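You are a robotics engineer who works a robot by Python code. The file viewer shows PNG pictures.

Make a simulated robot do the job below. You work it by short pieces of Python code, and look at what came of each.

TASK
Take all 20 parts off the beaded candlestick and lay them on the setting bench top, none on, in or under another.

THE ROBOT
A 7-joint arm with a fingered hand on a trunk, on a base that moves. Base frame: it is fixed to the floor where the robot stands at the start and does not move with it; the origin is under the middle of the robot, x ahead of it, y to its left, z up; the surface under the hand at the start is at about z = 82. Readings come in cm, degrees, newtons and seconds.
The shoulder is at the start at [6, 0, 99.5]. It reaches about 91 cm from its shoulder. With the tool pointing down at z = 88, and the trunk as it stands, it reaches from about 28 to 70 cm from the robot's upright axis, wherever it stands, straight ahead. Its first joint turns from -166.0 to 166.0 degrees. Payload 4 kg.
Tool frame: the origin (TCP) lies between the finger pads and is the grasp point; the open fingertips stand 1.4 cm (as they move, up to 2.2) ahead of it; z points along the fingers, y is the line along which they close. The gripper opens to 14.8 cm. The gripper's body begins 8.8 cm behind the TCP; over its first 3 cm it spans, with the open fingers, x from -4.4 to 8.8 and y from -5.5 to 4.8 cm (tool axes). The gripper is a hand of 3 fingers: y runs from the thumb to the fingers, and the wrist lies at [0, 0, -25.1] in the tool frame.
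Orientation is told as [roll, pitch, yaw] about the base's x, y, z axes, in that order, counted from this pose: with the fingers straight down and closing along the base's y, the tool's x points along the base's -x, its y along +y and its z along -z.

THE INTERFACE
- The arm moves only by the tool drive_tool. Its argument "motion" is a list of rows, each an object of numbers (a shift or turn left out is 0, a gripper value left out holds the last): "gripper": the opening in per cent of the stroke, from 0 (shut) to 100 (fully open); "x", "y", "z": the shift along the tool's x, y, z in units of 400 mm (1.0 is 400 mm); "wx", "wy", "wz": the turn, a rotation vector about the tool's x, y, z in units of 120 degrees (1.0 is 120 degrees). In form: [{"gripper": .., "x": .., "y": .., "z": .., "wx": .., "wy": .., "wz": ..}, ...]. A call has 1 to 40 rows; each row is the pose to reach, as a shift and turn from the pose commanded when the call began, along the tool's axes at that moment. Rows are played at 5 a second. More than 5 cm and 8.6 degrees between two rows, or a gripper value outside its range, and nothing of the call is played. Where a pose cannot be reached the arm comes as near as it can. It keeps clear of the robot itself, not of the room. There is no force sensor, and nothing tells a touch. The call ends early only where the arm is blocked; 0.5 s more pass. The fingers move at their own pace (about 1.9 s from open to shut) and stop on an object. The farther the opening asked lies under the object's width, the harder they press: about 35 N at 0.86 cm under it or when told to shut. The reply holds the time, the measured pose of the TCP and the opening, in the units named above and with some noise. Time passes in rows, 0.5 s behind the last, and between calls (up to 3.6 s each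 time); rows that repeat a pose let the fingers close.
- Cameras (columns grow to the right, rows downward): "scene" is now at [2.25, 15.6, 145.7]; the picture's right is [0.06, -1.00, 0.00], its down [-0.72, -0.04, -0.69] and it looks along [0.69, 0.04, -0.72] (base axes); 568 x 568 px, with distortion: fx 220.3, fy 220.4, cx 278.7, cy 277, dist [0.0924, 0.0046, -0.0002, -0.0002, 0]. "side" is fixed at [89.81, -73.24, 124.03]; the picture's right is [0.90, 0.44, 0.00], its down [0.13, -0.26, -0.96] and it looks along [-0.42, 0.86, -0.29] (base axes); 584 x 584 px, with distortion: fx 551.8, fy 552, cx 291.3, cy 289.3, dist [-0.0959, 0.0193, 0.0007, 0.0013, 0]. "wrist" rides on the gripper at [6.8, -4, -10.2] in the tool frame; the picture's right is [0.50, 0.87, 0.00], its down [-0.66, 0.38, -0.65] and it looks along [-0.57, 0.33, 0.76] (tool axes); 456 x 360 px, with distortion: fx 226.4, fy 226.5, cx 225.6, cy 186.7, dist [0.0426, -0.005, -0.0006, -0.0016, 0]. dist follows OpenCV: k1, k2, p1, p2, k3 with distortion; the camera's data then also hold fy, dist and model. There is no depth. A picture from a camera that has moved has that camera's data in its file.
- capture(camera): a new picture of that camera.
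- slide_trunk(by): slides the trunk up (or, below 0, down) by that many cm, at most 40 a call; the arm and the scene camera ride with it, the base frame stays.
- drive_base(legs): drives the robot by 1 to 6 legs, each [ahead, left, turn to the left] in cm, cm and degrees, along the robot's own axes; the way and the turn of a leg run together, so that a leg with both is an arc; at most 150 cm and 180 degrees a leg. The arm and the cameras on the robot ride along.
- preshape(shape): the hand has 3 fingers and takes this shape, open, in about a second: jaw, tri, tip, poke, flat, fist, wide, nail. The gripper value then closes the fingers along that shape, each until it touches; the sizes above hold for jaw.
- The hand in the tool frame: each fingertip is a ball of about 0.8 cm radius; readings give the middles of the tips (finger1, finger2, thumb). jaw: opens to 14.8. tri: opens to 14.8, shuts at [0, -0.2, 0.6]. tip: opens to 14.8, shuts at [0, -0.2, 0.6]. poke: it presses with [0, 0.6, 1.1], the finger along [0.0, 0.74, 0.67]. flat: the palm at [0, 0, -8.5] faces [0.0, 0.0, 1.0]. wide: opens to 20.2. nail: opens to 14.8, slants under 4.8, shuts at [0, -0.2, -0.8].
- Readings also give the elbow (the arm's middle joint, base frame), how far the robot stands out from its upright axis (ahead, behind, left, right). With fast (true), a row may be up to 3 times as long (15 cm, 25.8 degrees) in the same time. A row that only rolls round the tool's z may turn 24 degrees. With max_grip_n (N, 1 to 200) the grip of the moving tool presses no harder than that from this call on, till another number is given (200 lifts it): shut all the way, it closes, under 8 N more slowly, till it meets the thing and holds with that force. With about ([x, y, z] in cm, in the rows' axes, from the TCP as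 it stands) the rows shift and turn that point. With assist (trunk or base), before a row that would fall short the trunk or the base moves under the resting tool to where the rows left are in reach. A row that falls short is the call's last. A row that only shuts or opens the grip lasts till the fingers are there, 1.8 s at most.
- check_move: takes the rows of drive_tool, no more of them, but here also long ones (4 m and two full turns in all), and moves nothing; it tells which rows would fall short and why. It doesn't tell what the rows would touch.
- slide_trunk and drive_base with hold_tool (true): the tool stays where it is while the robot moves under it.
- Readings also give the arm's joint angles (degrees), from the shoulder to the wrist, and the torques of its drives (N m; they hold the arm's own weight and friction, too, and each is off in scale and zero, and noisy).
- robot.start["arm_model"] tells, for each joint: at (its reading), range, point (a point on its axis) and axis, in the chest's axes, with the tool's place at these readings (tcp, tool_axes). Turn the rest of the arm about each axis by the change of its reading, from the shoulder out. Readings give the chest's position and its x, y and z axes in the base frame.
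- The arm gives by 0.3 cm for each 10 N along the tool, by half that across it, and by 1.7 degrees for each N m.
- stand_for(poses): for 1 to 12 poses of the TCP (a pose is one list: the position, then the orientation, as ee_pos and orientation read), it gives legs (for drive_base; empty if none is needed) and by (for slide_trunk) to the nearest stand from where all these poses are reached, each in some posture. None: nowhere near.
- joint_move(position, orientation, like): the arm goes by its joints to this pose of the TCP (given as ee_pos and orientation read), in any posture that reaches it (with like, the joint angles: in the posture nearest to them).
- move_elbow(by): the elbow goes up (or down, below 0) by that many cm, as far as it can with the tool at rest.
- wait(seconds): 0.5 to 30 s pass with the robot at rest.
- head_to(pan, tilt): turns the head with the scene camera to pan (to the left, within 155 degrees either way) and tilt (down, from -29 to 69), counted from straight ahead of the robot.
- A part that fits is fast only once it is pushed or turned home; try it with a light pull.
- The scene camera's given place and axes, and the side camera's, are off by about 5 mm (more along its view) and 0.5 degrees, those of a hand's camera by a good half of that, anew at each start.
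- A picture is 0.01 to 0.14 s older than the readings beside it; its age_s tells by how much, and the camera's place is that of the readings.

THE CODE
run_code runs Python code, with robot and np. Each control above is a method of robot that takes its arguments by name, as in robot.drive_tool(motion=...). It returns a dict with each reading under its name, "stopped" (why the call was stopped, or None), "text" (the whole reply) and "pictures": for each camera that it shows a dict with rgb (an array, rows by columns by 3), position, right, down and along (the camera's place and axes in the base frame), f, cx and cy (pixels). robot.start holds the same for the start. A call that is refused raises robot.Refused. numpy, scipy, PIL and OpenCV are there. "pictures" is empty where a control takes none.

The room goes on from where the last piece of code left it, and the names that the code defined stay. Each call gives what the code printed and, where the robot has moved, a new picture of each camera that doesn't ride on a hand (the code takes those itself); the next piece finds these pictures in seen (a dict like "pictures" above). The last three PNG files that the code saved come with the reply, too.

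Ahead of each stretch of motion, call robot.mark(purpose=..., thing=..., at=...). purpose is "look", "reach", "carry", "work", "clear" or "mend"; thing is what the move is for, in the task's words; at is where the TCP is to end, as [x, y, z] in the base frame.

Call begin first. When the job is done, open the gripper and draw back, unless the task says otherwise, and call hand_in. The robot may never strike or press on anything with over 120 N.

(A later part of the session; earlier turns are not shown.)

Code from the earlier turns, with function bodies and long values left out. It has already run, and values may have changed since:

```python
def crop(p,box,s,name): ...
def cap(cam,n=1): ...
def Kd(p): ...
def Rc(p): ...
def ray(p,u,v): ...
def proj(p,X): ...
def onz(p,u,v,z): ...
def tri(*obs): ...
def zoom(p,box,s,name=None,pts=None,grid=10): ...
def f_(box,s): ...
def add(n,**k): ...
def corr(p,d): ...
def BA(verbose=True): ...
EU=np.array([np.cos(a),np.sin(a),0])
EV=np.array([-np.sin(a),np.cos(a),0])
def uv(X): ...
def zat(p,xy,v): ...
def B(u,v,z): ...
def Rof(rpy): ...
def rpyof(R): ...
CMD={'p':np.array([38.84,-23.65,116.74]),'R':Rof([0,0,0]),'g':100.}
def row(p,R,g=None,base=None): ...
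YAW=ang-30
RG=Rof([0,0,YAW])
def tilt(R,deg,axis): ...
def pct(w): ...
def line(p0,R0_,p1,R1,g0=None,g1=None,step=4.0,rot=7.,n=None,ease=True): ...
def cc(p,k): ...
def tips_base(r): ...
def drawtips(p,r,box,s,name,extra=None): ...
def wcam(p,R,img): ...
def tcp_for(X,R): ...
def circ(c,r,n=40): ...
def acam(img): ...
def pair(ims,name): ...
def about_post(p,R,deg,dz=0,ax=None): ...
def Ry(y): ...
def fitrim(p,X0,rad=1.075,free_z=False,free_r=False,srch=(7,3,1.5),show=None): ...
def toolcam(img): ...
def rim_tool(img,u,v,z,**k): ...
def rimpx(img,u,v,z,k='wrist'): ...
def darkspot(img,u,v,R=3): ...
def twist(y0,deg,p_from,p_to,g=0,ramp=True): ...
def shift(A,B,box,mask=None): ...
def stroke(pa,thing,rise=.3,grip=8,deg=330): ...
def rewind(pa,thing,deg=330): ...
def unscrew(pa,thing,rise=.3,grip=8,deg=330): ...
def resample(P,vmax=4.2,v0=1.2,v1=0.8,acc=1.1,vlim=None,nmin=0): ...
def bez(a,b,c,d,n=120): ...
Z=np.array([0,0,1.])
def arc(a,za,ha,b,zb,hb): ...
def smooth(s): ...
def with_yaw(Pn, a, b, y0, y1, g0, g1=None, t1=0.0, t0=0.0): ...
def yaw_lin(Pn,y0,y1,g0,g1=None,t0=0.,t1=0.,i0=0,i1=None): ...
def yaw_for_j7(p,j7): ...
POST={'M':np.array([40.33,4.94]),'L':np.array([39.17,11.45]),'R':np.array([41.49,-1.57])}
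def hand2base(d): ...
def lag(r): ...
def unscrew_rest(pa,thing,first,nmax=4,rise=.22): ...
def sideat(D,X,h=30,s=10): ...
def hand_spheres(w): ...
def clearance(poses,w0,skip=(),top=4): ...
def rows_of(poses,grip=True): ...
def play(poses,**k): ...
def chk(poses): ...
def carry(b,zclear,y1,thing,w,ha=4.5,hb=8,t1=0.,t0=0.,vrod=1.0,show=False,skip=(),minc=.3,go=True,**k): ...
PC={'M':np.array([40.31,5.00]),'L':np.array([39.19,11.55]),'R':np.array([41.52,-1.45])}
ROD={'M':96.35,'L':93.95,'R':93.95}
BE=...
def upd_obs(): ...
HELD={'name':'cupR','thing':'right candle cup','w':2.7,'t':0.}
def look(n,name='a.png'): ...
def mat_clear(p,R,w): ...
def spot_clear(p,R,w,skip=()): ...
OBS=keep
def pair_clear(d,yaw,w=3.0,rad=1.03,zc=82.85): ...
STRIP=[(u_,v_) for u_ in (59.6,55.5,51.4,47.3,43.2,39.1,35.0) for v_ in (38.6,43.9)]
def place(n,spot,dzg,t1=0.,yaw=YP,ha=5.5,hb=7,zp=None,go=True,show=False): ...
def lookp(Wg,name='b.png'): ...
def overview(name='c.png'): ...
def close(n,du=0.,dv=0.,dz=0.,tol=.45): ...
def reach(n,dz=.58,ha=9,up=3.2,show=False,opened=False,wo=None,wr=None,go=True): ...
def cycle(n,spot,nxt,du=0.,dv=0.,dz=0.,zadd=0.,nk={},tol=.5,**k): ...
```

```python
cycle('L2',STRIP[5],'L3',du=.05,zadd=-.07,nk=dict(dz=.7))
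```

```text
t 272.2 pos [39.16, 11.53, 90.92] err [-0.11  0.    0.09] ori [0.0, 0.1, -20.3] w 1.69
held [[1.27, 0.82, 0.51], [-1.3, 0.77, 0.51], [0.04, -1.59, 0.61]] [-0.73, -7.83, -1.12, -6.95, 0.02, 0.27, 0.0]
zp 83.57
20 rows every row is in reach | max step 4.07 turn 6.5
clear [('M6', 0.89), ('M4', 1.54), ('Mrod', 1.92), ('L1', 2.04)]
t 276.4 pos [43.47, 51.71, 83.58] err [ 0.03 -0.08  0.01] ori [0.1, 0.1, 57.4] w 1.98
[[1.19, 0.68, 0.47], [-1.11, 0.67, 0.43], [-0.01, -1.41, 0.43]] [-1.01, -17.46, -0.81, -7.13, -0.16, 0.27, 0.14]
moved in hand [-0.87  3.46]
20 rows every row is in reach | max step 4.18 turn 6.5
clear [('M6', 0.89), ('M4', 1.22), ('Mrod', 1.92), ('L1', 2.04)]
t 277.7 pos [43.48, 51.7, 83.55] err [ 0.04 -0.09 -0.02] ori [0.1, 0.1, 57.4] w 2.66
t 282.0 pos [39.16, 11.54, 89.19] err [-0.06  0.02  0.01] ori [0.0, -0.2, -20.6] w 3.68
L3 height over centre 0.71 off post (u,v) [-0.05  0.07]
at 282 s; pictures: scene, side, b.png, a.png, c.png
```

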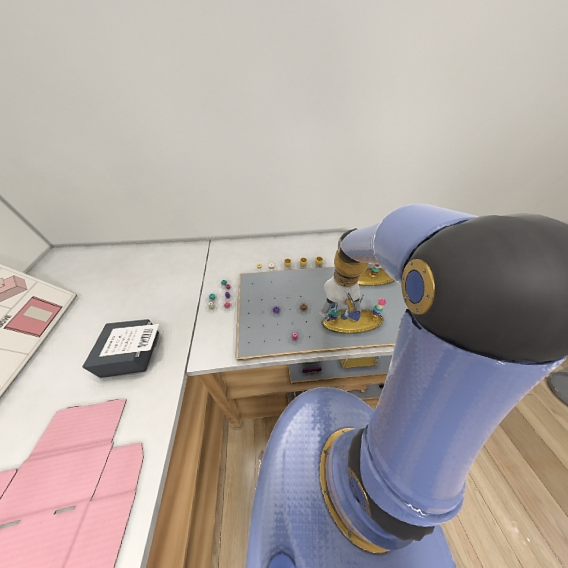

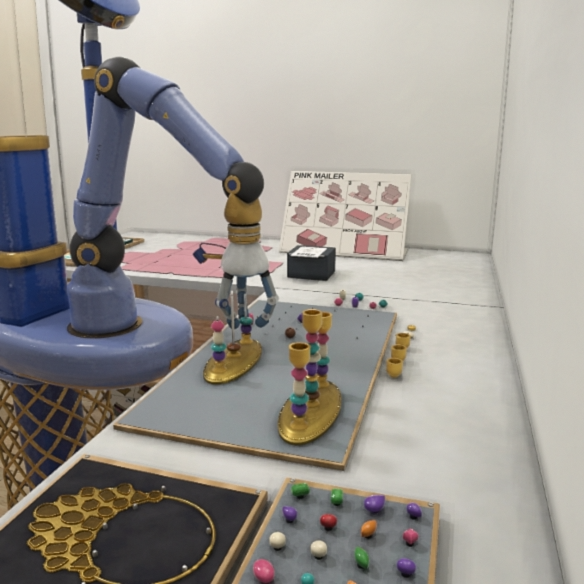

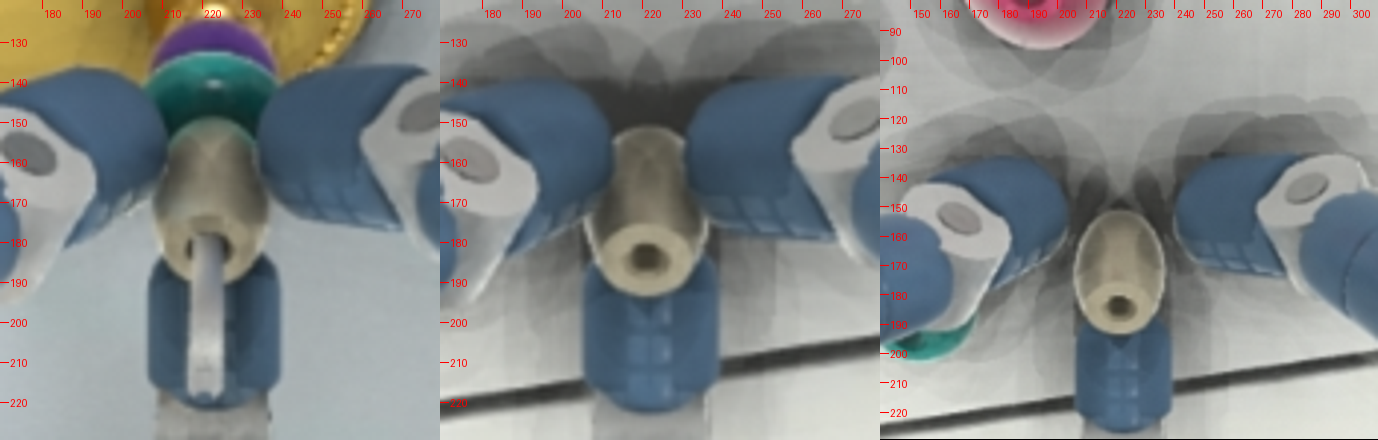

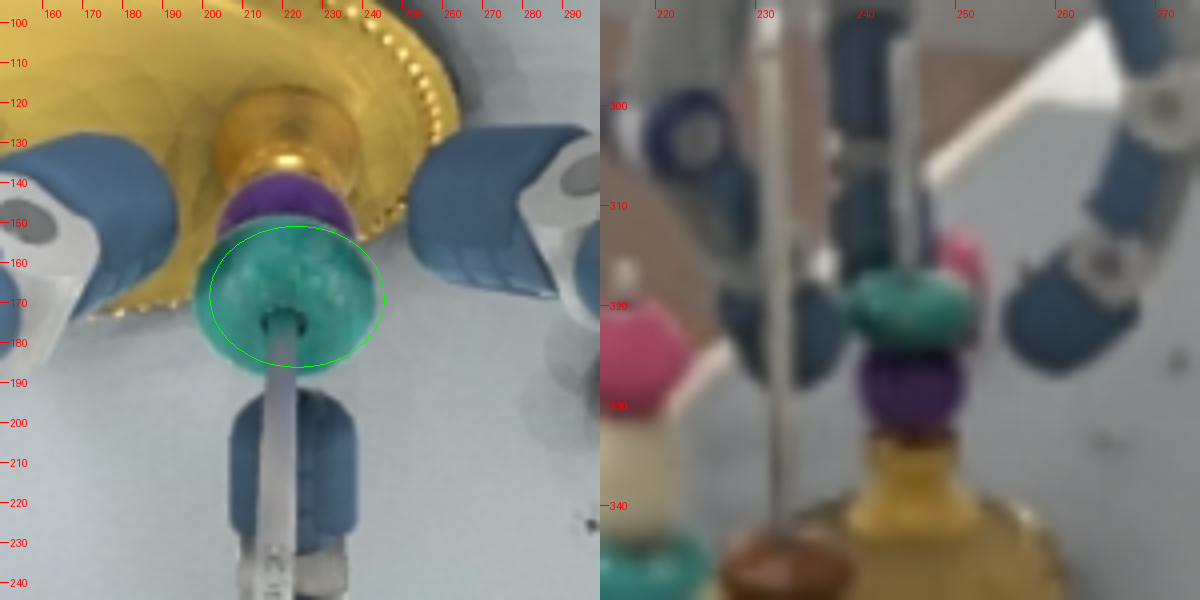

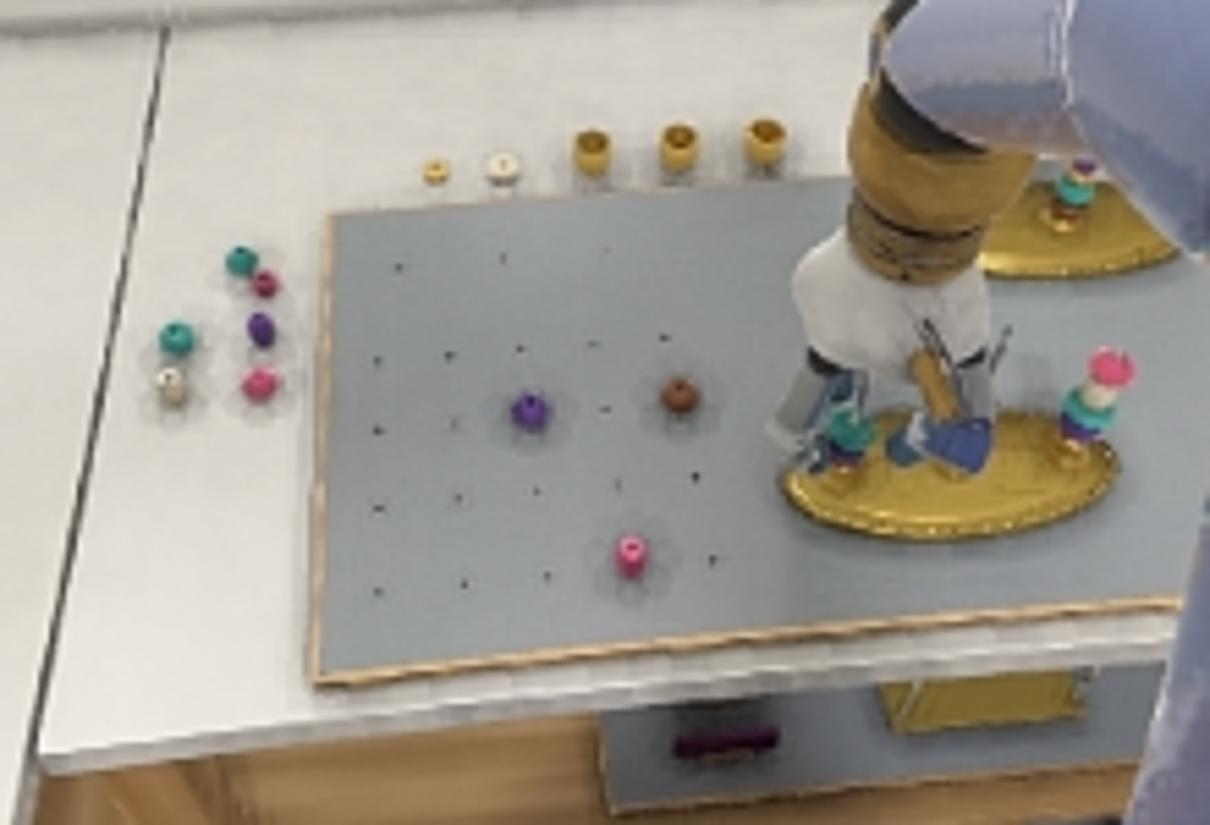

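```python
def close(n,du=0.,dv=0.,dz=0.,tol=.45):
    k,zc,dia,h,nm=BE[n];p=CMD['p']+du*EU+dv*EV+dz*Z;R_=CMD['R']
    r=play([(p,R_,dia+.5),(p,R_,0),(p,R_,0)],max_grip_n=8);print('held',r['fingertips'],r['joint torques'])
    HELD['Wg']=cap('wrist',3);HELD['rg']=r
    assert abs(r['gripper_width']-dia)<tol,'width'
    return r
OBS['M5']=(B(69.6,26.9,0)[:2],82.3,82.3,.9)
print(mat_clear(B(70,32.3,83.65),tilt(RG,-13,EV),3.5),spot_clear(B(70,32.3,83.65),tilt(RG,-13,EV),3.5))
PC['L']=PC['L']-(.05*EV)[:2]
cycle('L3',(70,32.3),'L4',dv=-.1,dz=.05,zadd=.3,t1=13,yaw=YAW,tol=.6,nk=dict(dz=.72))
```

```text
0.8542088592962493 0.8853217647596074
t 283.5 pos [39.13, 11.49, 89.19] err [-0.11  0.07 -0.04] ori [0.0, -0.2, -20.6] w 2.22
held [[1.63, 0.86, 0.66], [-1.61, 1.01, 0.6], [0.04, -1.94, 0.58]] [-0.39, -8.25, -1.28, -7.28, -0.19, 0.29, 0.1]
zp 83.65
20 rows every row is in reach | max step 4.18 turn 1.1
clear [('M5', 1.08), ('Mrod', 1.87), ('M', 3.59), ('M2', 4.54)]
t 287.7 pos [63.78, 43.38, 83.87] err [ 0.08 -0.04  0.22] ori [6.5, -11.0, -21.4] w 2.07
[[1.43, 0.91, 0.62], [-1.71, 0.92, 0.64], [0.08, -1.75, 0.6]] [-0.39, -19.63, -1.93, -7.83, -0.25, 0.11, 0.05]
moved in hand [-0.76  0.41]
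21 rows every row is in reach | max step 4.09 turn 1.1
clear [('M5', 0.99), ('Mrod', 1.76), ('M', 2.24), ('M2', 4.34)]
t 289.2 pos [63.75, 43.37, 83.92] err [ 0.05 -0.05  0.27] ori [6.5, -11.0, -21.4] w 3.8
t 293.7 pos [39.19, 11.36, 87.81] err [-0.04 -0.11  0.12] ori [0.1, -0.2, -20.5] w 3.26
L4 height over centre 0.84 off post (u,v) [-0.05 -0.11]
at 294 s; pictures: scene, side, b.png, a.png, c.png
```

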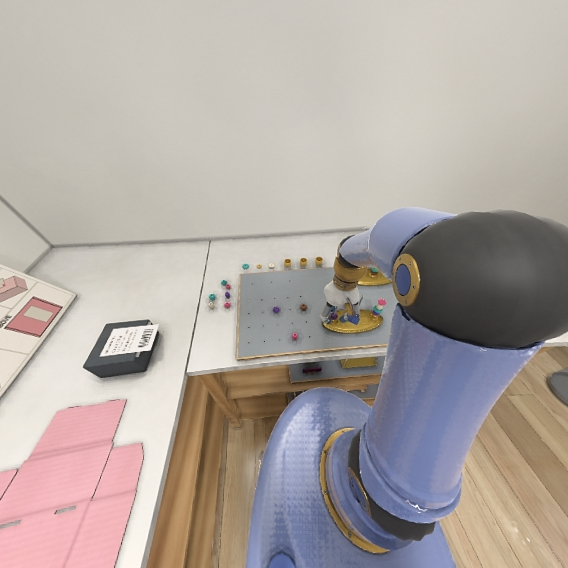

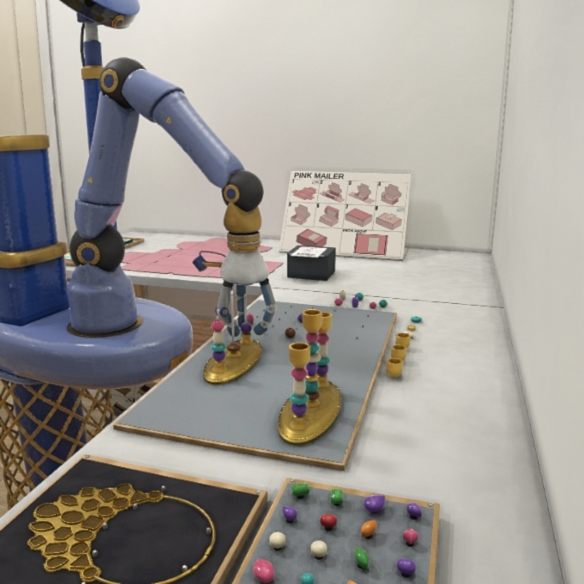

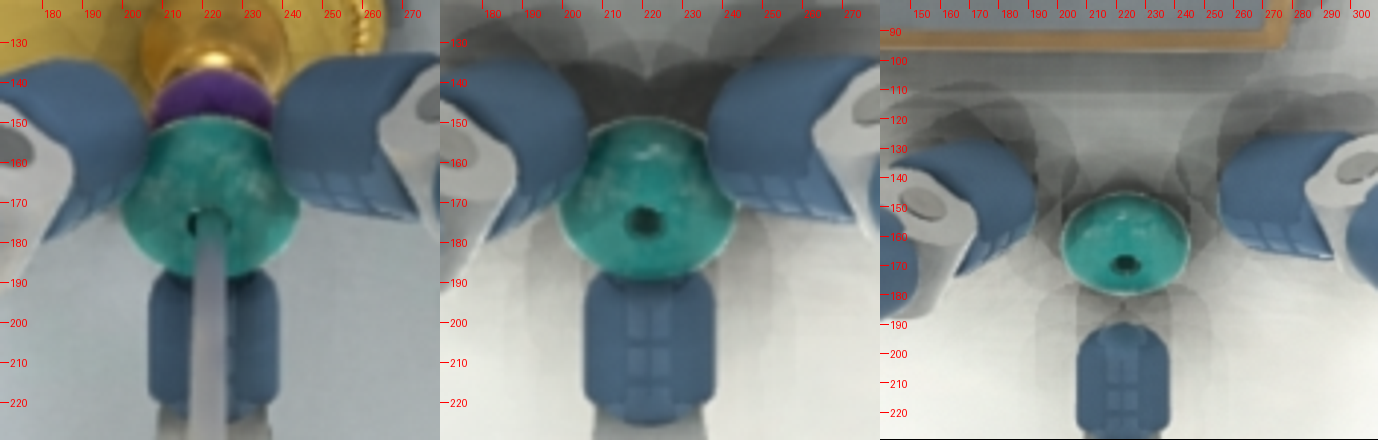

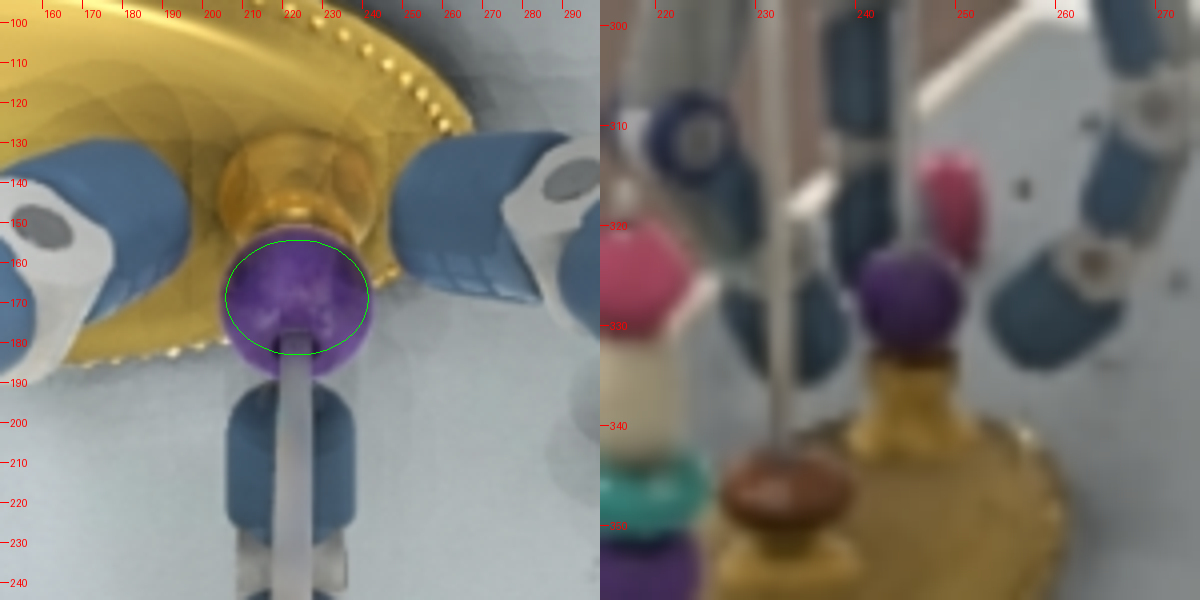

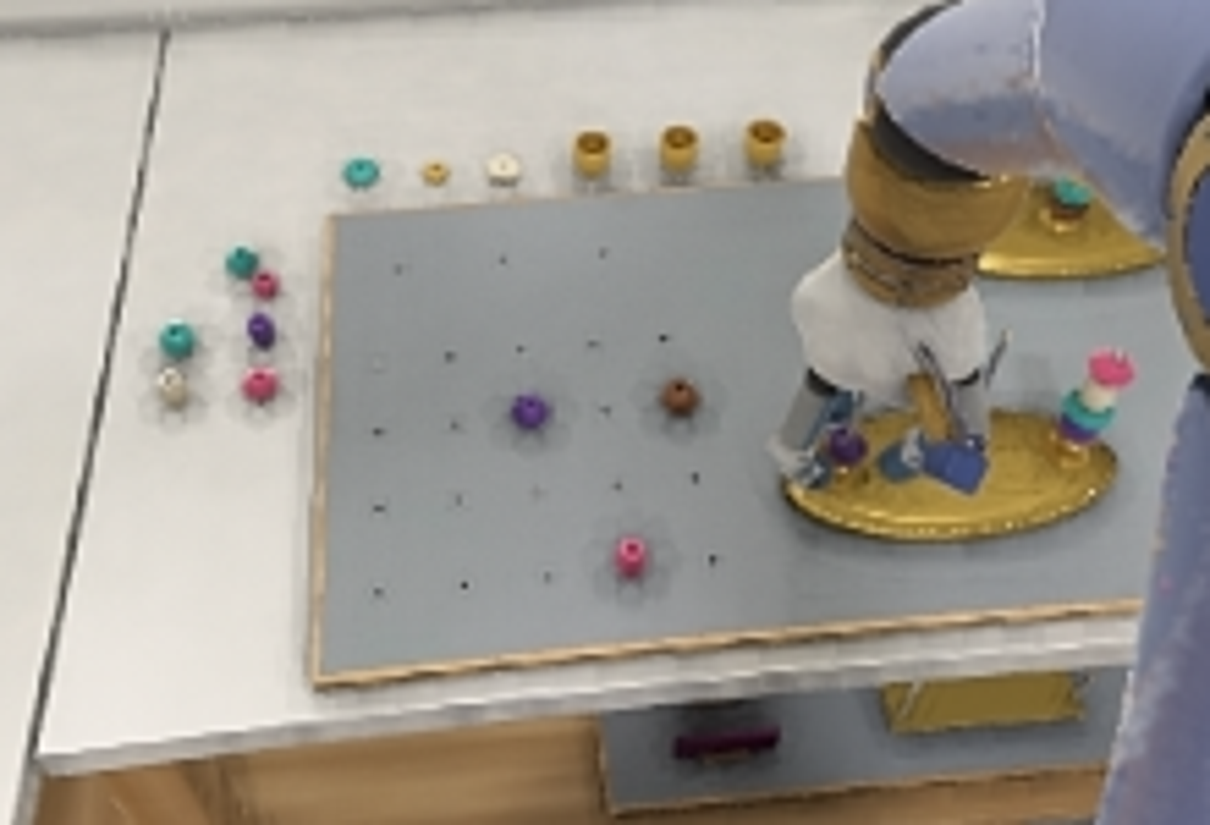

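```python
cycle('L4',STRIP[6],'L5',dv=.05,zadd=-.06,nk=dict(dz=.72))
```

```text
t 295.6 pos [39.31, 11.58, 87.62] err [ 0.09  0.06 -0.07] ori [0.1, -0.2, -20.5] w 1.83
held [[1.4, 0.77, 0.58], [-1.38, 0.81, 0.56], [-0.04, -1.58, 0.58]] [-0.64, -8.62, -1.35, -6.89, -0.17, 0.29, 0.08]
zp 83.29
20 rows every row is in reach | max step 4.15 turn 7.8
clear [('L1', 0.75), ('L2', 1.86), ('Mrod', 1.94), ('M', 2.73)]
t 300.1 pos [40.35, 45.95, 83.42] err [0.08 0.07 0.13] ori [0.0, -0.1, 57.6] w 1.82
[[1.32, 0.83, 0.5], [-1.38, 0.81, 0.56], [0.03, -1.63, 0.49]] [-0.81, -12.84, -1.09, -5.18, -0.16, 0.32, 0.1]
moved in hand [-0.65  1.23]
20 rows every row is in reach | max step 4.14 turn 7.1
clear [('L1', 0.77), ('Mrod', 1.51), ('M', 1.63), ('L2', 1.64)]
t 301.6 pos [40.36, 45.93, 83.38] err [0.09 0.05 0.09] ori [0.0, -0.1, 57.6] w 3.64
t 306.1 pos [39.25, 11.4, 86.4] err [ 0.02 -0.07  0.03] ori [-0.1, 0.0, -20.6] w 3.03
L5 height over centre 0.75 off post (u,v) [ 0.02 -0.08]
at 306 s; pictures: scene, side, b.png, a.png, c.png
```

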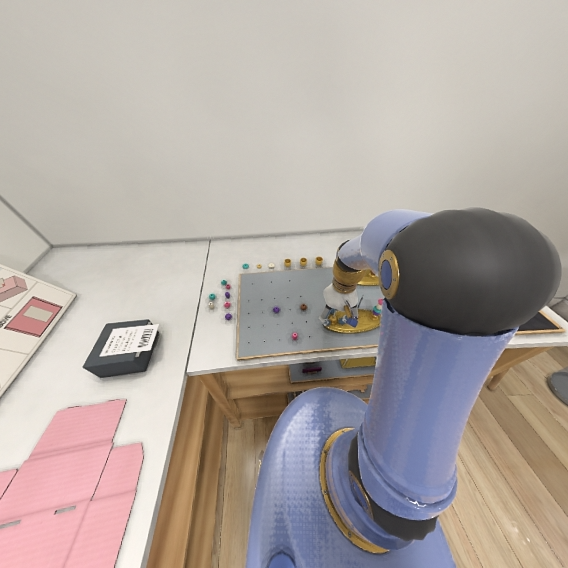

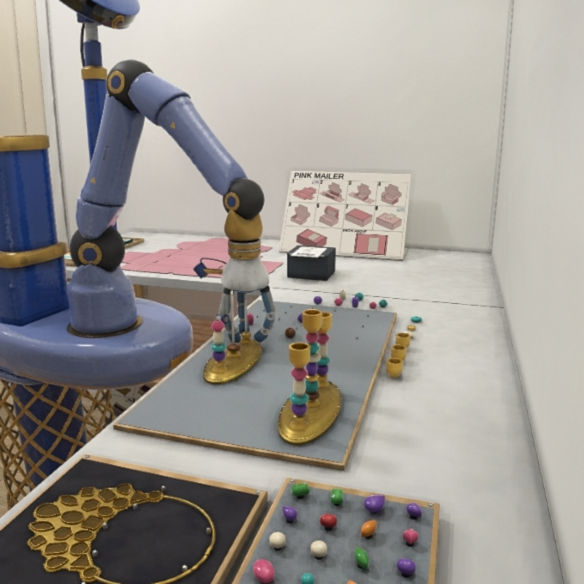

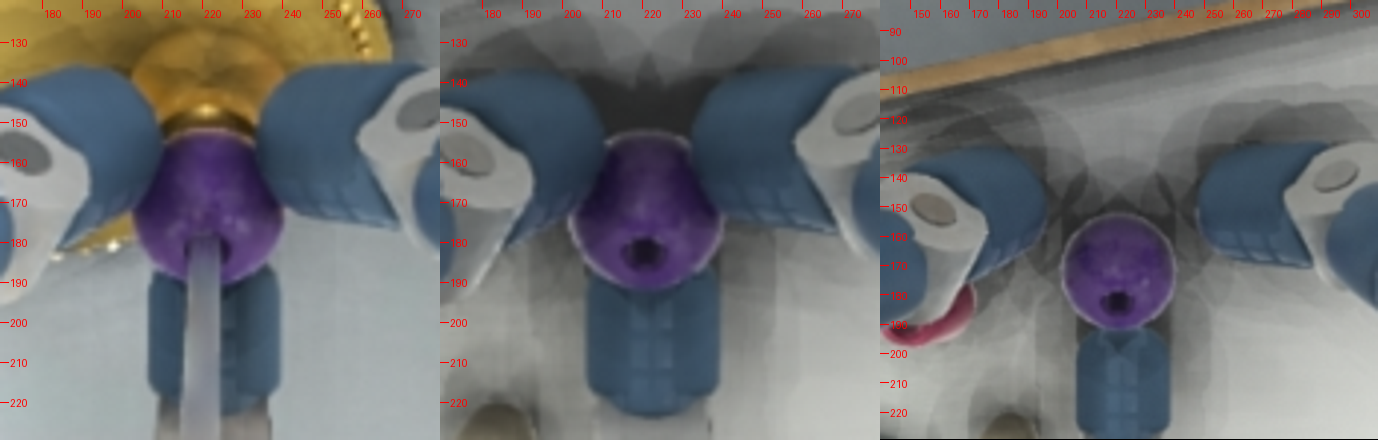

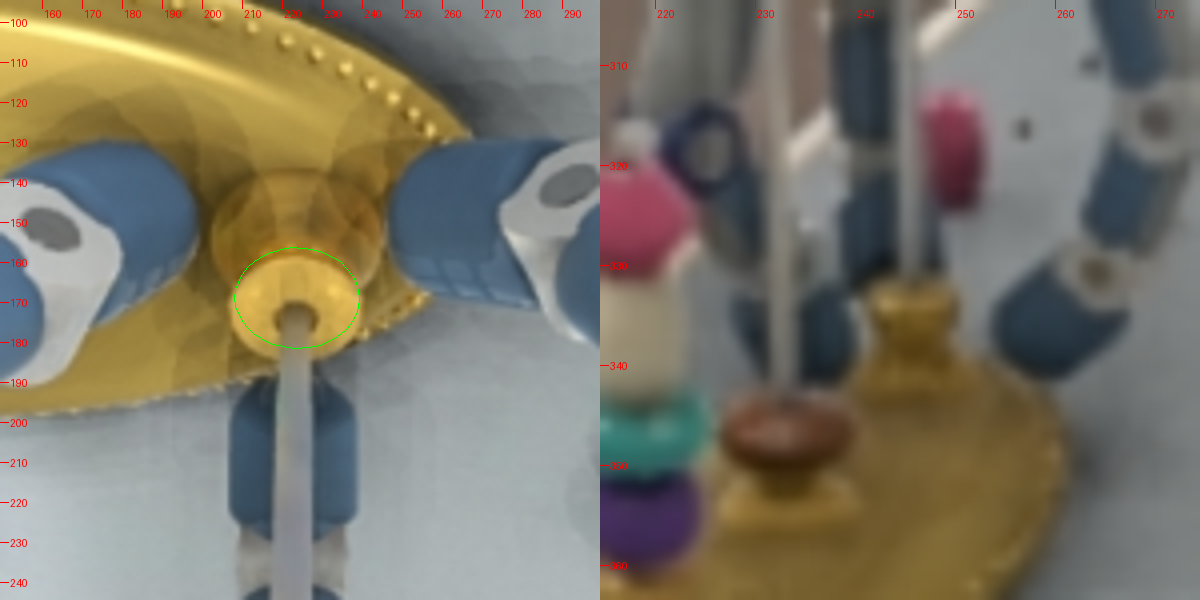

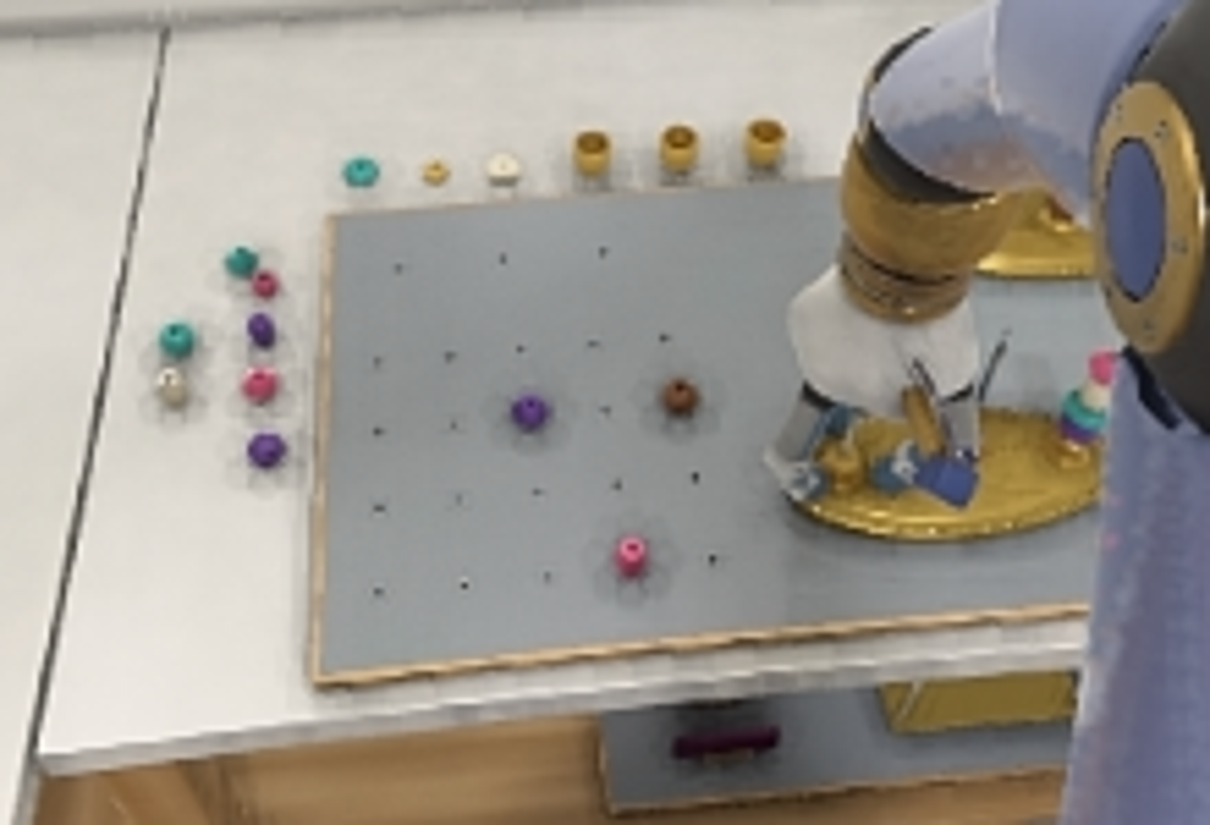

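```python
OBS['L4']=(B(47.25,38.3,0)[:2],82.85,82.85,1.05)
cycle('L5',STRIP[7],'R1',zadd=.03,nk=dict(dz=.68,show=True))
```

```text
t 308.3 pos [39.23, 11.42, 86.36] err [ 0.   -0.05 -0.01] ori [-0.2, 0.0, -20.6] w 1.56
held [[1.29, 0.83, 0.57], [-1.31, 0.63, 0.46], [0.09, -1.42, 0.66]] [-0.68, -9.08, -1.54, -7.16, -0.08, 0.2, 0.07]
zp 83.38
22 rows every row is in reach | max step 4.07 turn 6.5
clear [('L2', 0.91), ('L1', 1.43), ('Mrod', 1.52), ('M', 2.1)]
t 312.9 pos [39.36, 51.25, 83.46] err [-0.04  0.14  0.08] ori [-0.1, -0.2, 57.2] w 1.49
[[1.27, 0.66, 0.49], [-1.31, 0.63, 0.46], [0.07, -1.38, 0.49]] [-0.19, -16.45, -1.05, -6.86, -0.19, 0.32, 0.08]
moved in hand [0.16 0.04]
[[ 47.3   43.9   84.13]
 [ 47.3   43.9   84.92]
 [ 47.3   43.9   85.73]
 [ 47.29  43.85  87.22]
 [ 47.16  42.82  89.56]
 [ 46.84  40.21  92.06]
 [ 46.39  36.66  94.18]
 [ 45.92  32.89  95.84]
 [ 45.43  28.99  97.21]
 [ 44.93  25.02  98.33]
 [ 44.42  21.01  99.27]
 [ 43.91  16.95 100.03]
 [ 43.4   12.87 100.62]
 [ 42.88   8.76 101.02]
 [ 42.36   4.64 101.2 ]
 [ 41.85   0.52 101.08]
 [ 41.33  -3.56 100.49]
 [ 40.89  -7.08  99.01]
 [ 40.73  -8.32  96.57]
 [ 40.73  -8.32  94.36]
 [ 40.73  -8.32  93.13]
 [ 40.73  -8.32  92.88]]
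22 rows every row is in reach | max step 4.16 turn 5.2
clear [('L2', 0.95), ('L1', 1.04), ('Mrod', 1.72), ('L4', 2.25)]
t 314.4 pos [39.38, 51.14, 83.34] err [-0.02  0.03 -0.04] ori [-0.1, -0.2, 57.2] w 3.0
t 319.1 pos [41.66, -1.62, 92.89] err [ 0.11 -0.14  0.01] ori [-0.2, 0.3, -20.4] w 3.27
R1 height over centre 0.69 off post (u,v) [ 0.11 -0.12]
at 319 s; pictures: scene, side, b.png, a.png, c.png
```

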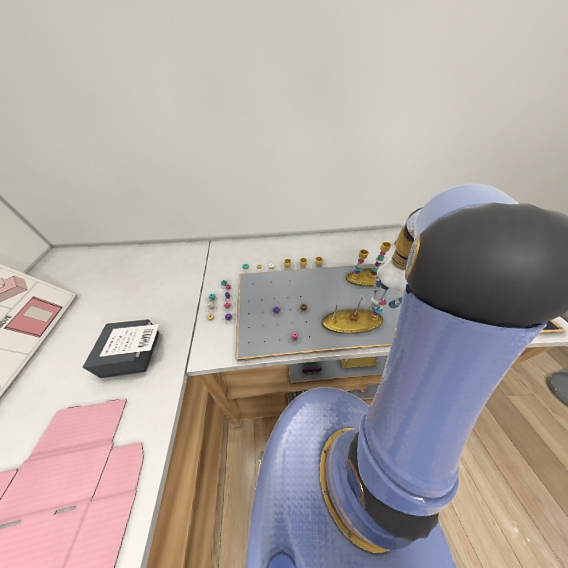

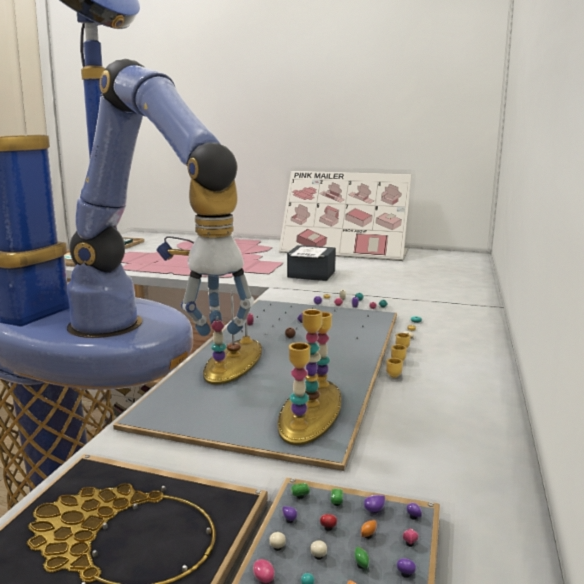

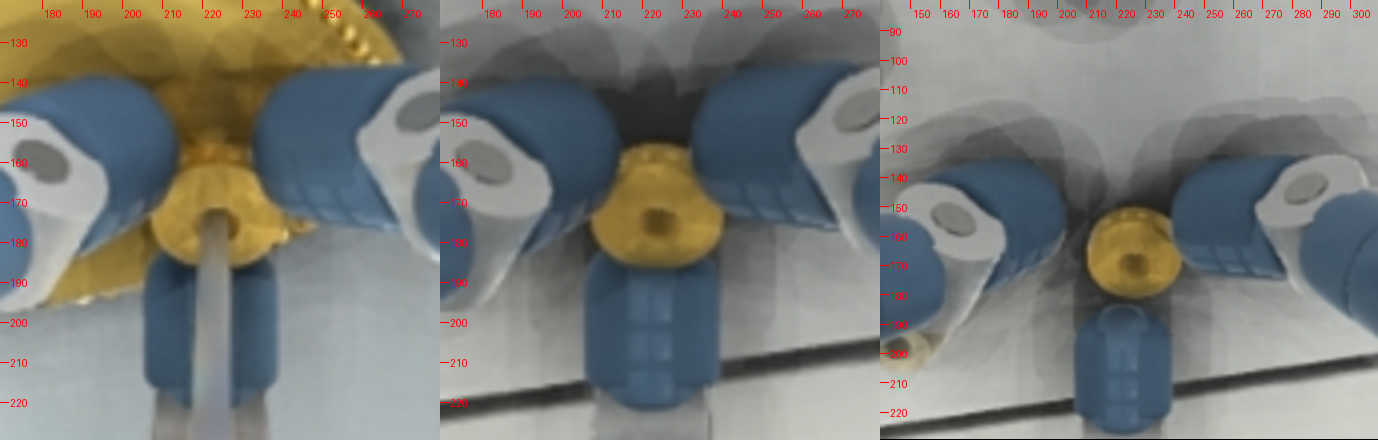

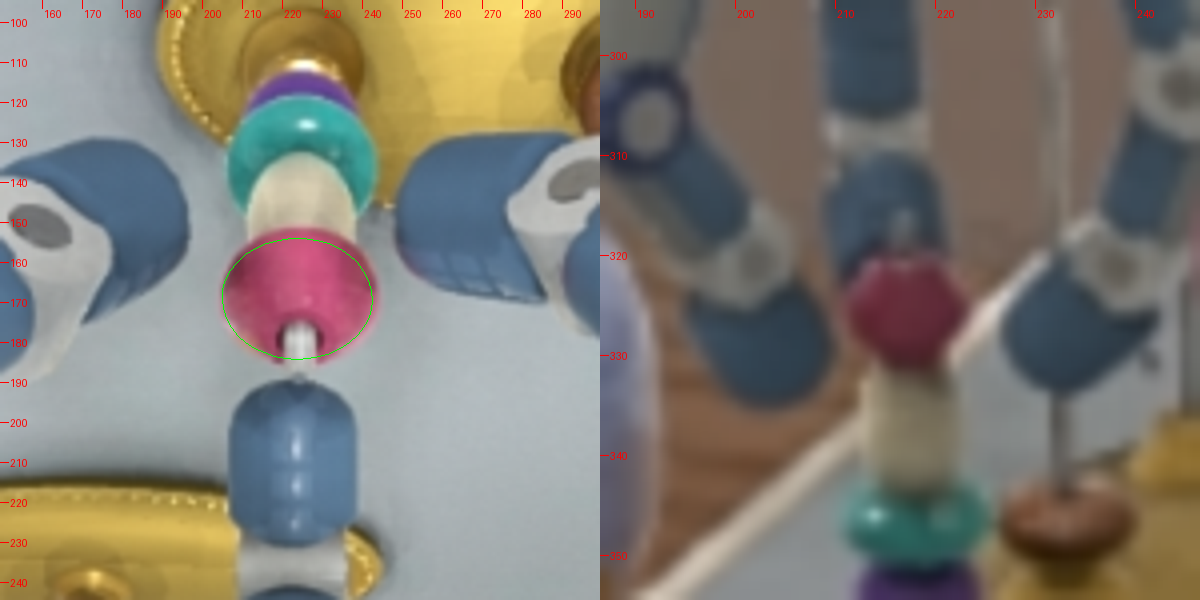

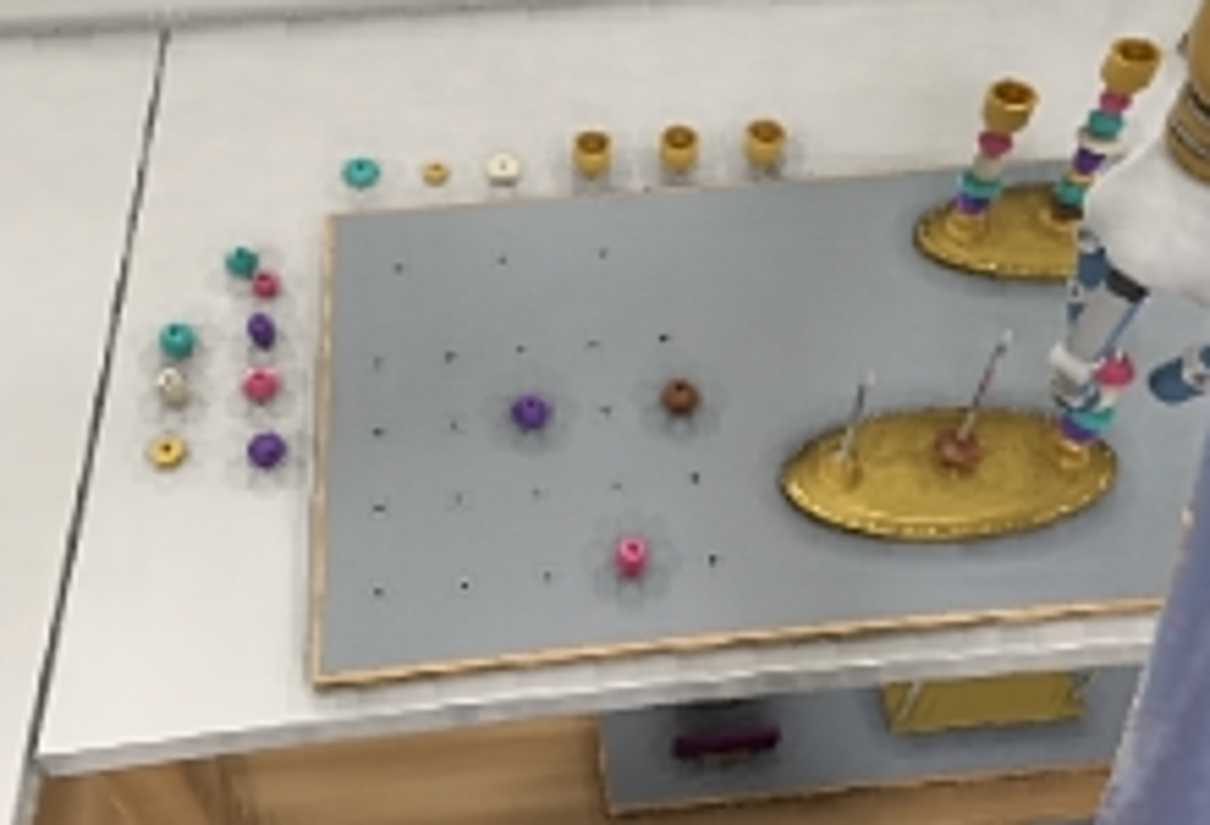

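```python
PC['R']=PC['R']+(.08*EV-.04*EU)[:2]
_=place('R1',STRIP[8],.65,zp=83.4,ha=9.5,go=False,show=True)
assert clearance(_,2.1,skip=['R','Rrod','L4','L5','L2','L1'])>1.2
cycle('R1',STRIP[8],'R2',dv=.1,du=-.04,zadd=.04,ha=9.5,nk=dict(dz=.72))
```

```text
[[ 40.73  -8.32  93.92]
 [ 40.73  -8.32  95.61]
 [ 40.74  -8.3   97.31]
 [ 40.8   -7.01  99.13]
 [ 40.97  -3.77 100.08]
 [ 41.19   0.37 100.17]
 [ 41.41   4.53  99.77]
 [ 41.63   8.65  99.09]
 [ 41.84  12.74  98.21]
 [ 42.05  16.78  97.17]
 [ 42.26  20.78  95.97]
 [ 42.47  24.74  94.62]
 [ 42.68  28.63  93.1 ]
 [ 42.88  32.42  91.35]
 [ 43.06  35.96  89.25]
 [ 43.18  38.27  86.97]
 [ 43.2   38.6   84.84]
 [ 43.2   38.6   83.75]
 [ 43.2   38.6   83.5 ]
 [ 43.2   38.6   83.4 ]] 57.507683127353445
20 rows every row is in reach | max step 4.18 turn 5.6
clear [('L4', 0.53), ('Mrod', 1.8), ('L5', 2.19), ('Lrod', 3.83)]
clear [('Mrod', 1.8), ('Lrod', 3.83), ('M', 6.33), ('M4', 7.78)]
t 320.6 pos [41.57, -1.39, 92.86] err [ 0.08 -0.   -0.02] ori [-0.2, 0.2, -20.4] w 1.96
held [[1.44, 0.76, 0.51], [-1.43, 0.9, 0.59], [0.03, -1.63, 0.52]] [-0.57, -8.6, -1.67, -7.54, -0.02, 0.44, 0.07]
zp 83.39
20 rows every row is in reach | max step 4.18 turn 5.6
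clear [('L4', 0.53), ('Mrod', 1.76), ('L5', 2.19), ('Lrod', 3.83)]
t 324.8 pos [36.21, 45.25, 83.58] err [-0.02  0.04  0.19] ori [0.0, -0.3, 57.5] w 1.95
[[1.44, 0.76, 0.51], [-1.43, 0.93, 0.57], [-0.03, -1.53, 0.48]] [-1.26, -12.1, -0.79, -6.47, -0.07, 0.2, 0.1]
moved in hand [ 0.72 -0.99]
22 rows every row is in reach | max step 4.08 turn 5.6
clear [('L4', 0.54), ('Mrod', 1.67), ('L5', 2.0), ('L1', 3.84)]
t 326.3 pos [36.25, 45.18, 83.31] err [ 0.02 -0.03 -0.08] ori [0.0, -0.3, 57.5] w 3.41
t 331.2 pos [41.29, -1.39, 90.89] err [-0.21  0.02  0.02] ori [0.0, 0.1, -20.5] w 2.74
R2 height over centre 0.74 off post (u,v) [-0.22  0.17]
at 331 s; pictures: scene, side, b.png, a.png, c.png
```

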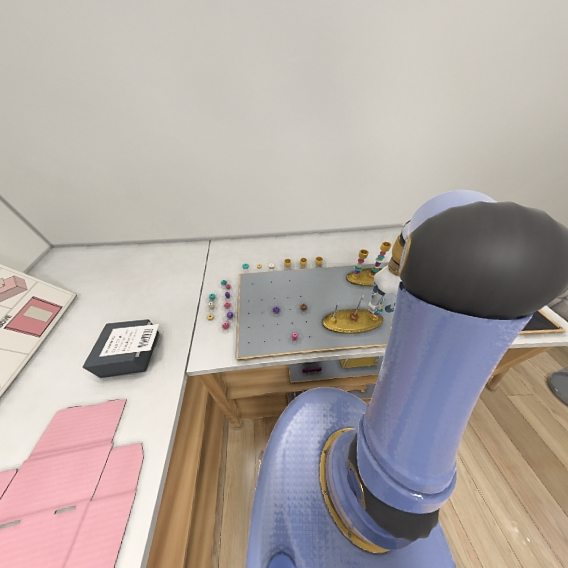

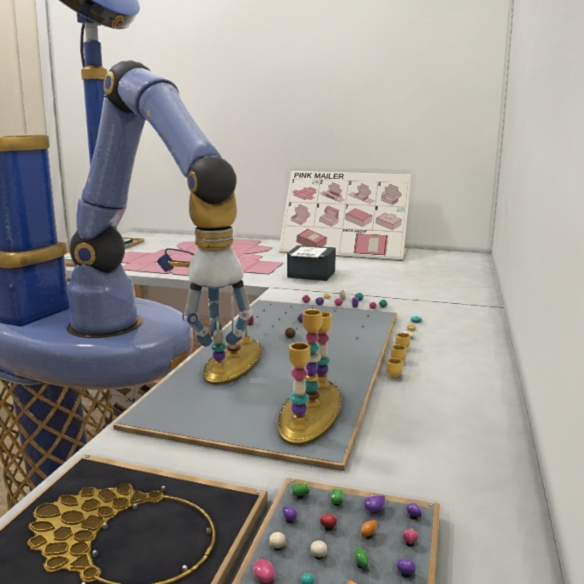

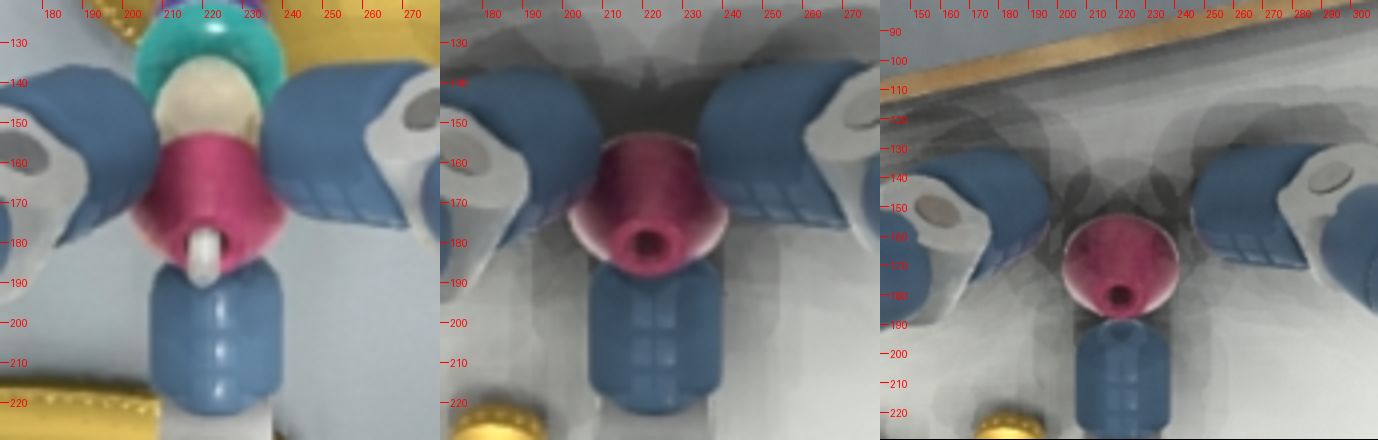

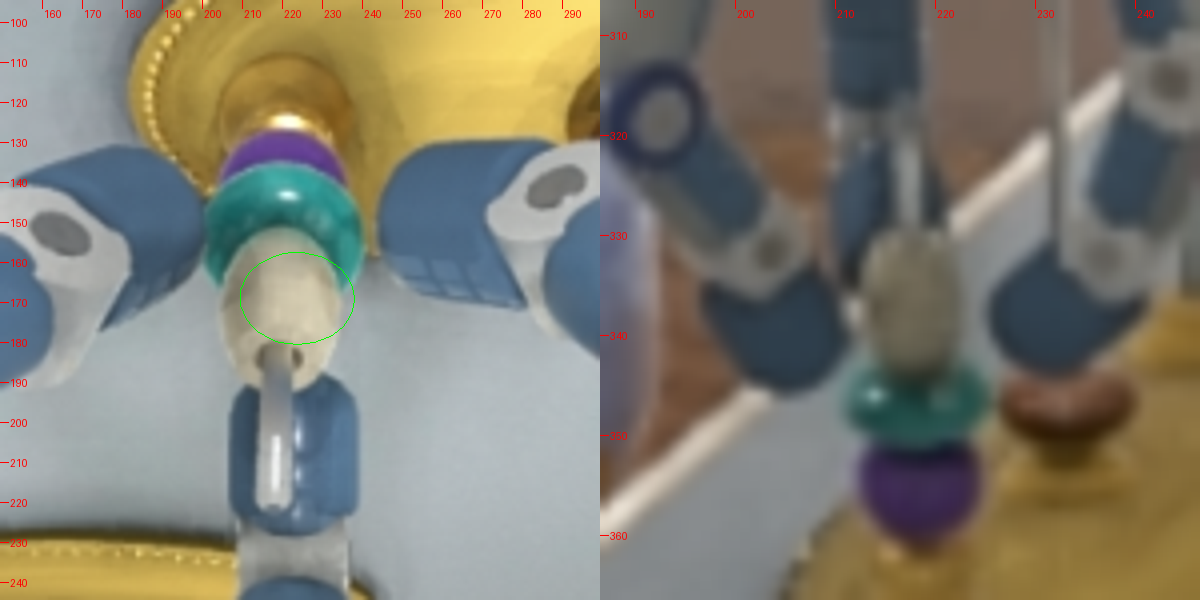

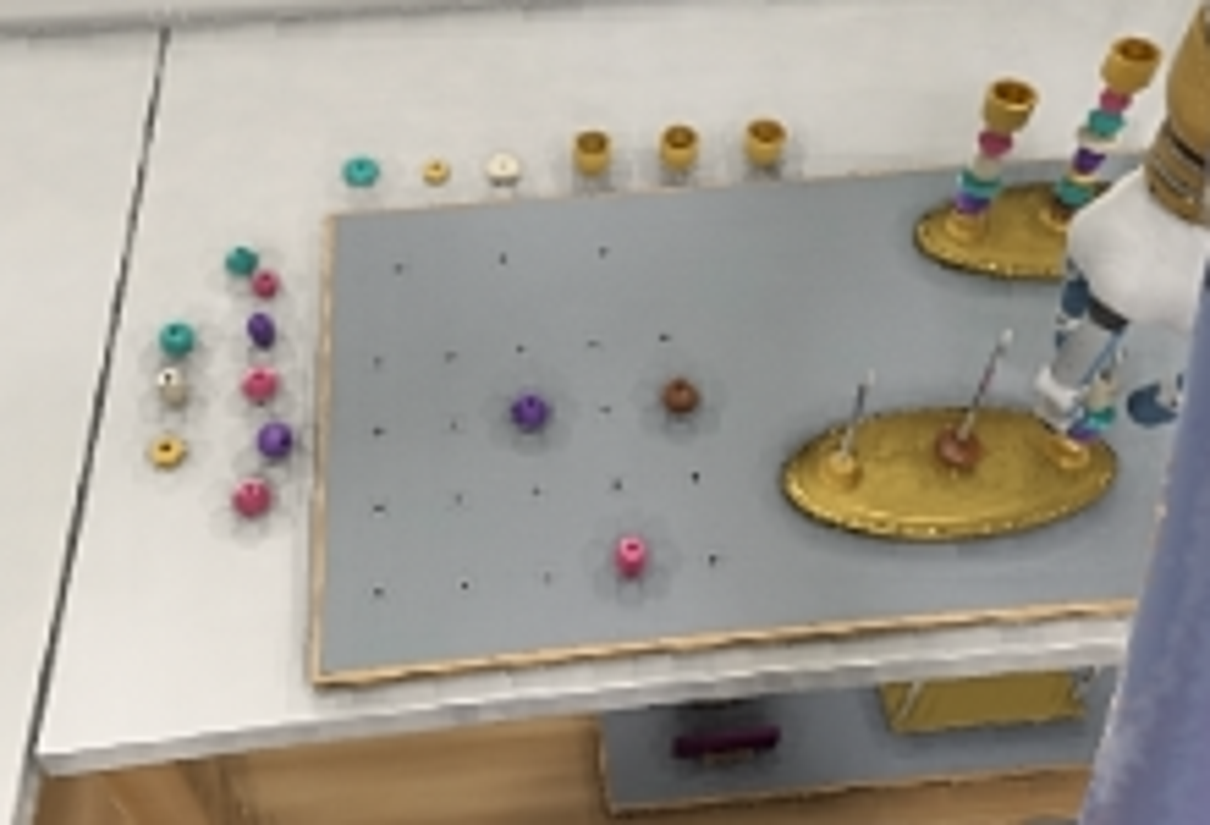

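```python
S=cap('scene',12);Dn=cap('side',12);Sc=cc(S,'scene');Dc=cc(Dn,'side')
ns=['M1','M2','M4','M6','L1','L2','L4','L5','R1'];pts=[[*OBS[n][0],82.8 if n!='L5' else 82.3] for n in ns]
pair([zoom(S,(195,275,245,335),13,pts=proj(Sc,pts)),zoom(Dn,(295,285,395,315),8,pts=proj(Dc,pts))],'a.png')
```

```text
at 331 s; pictures: a.png
```

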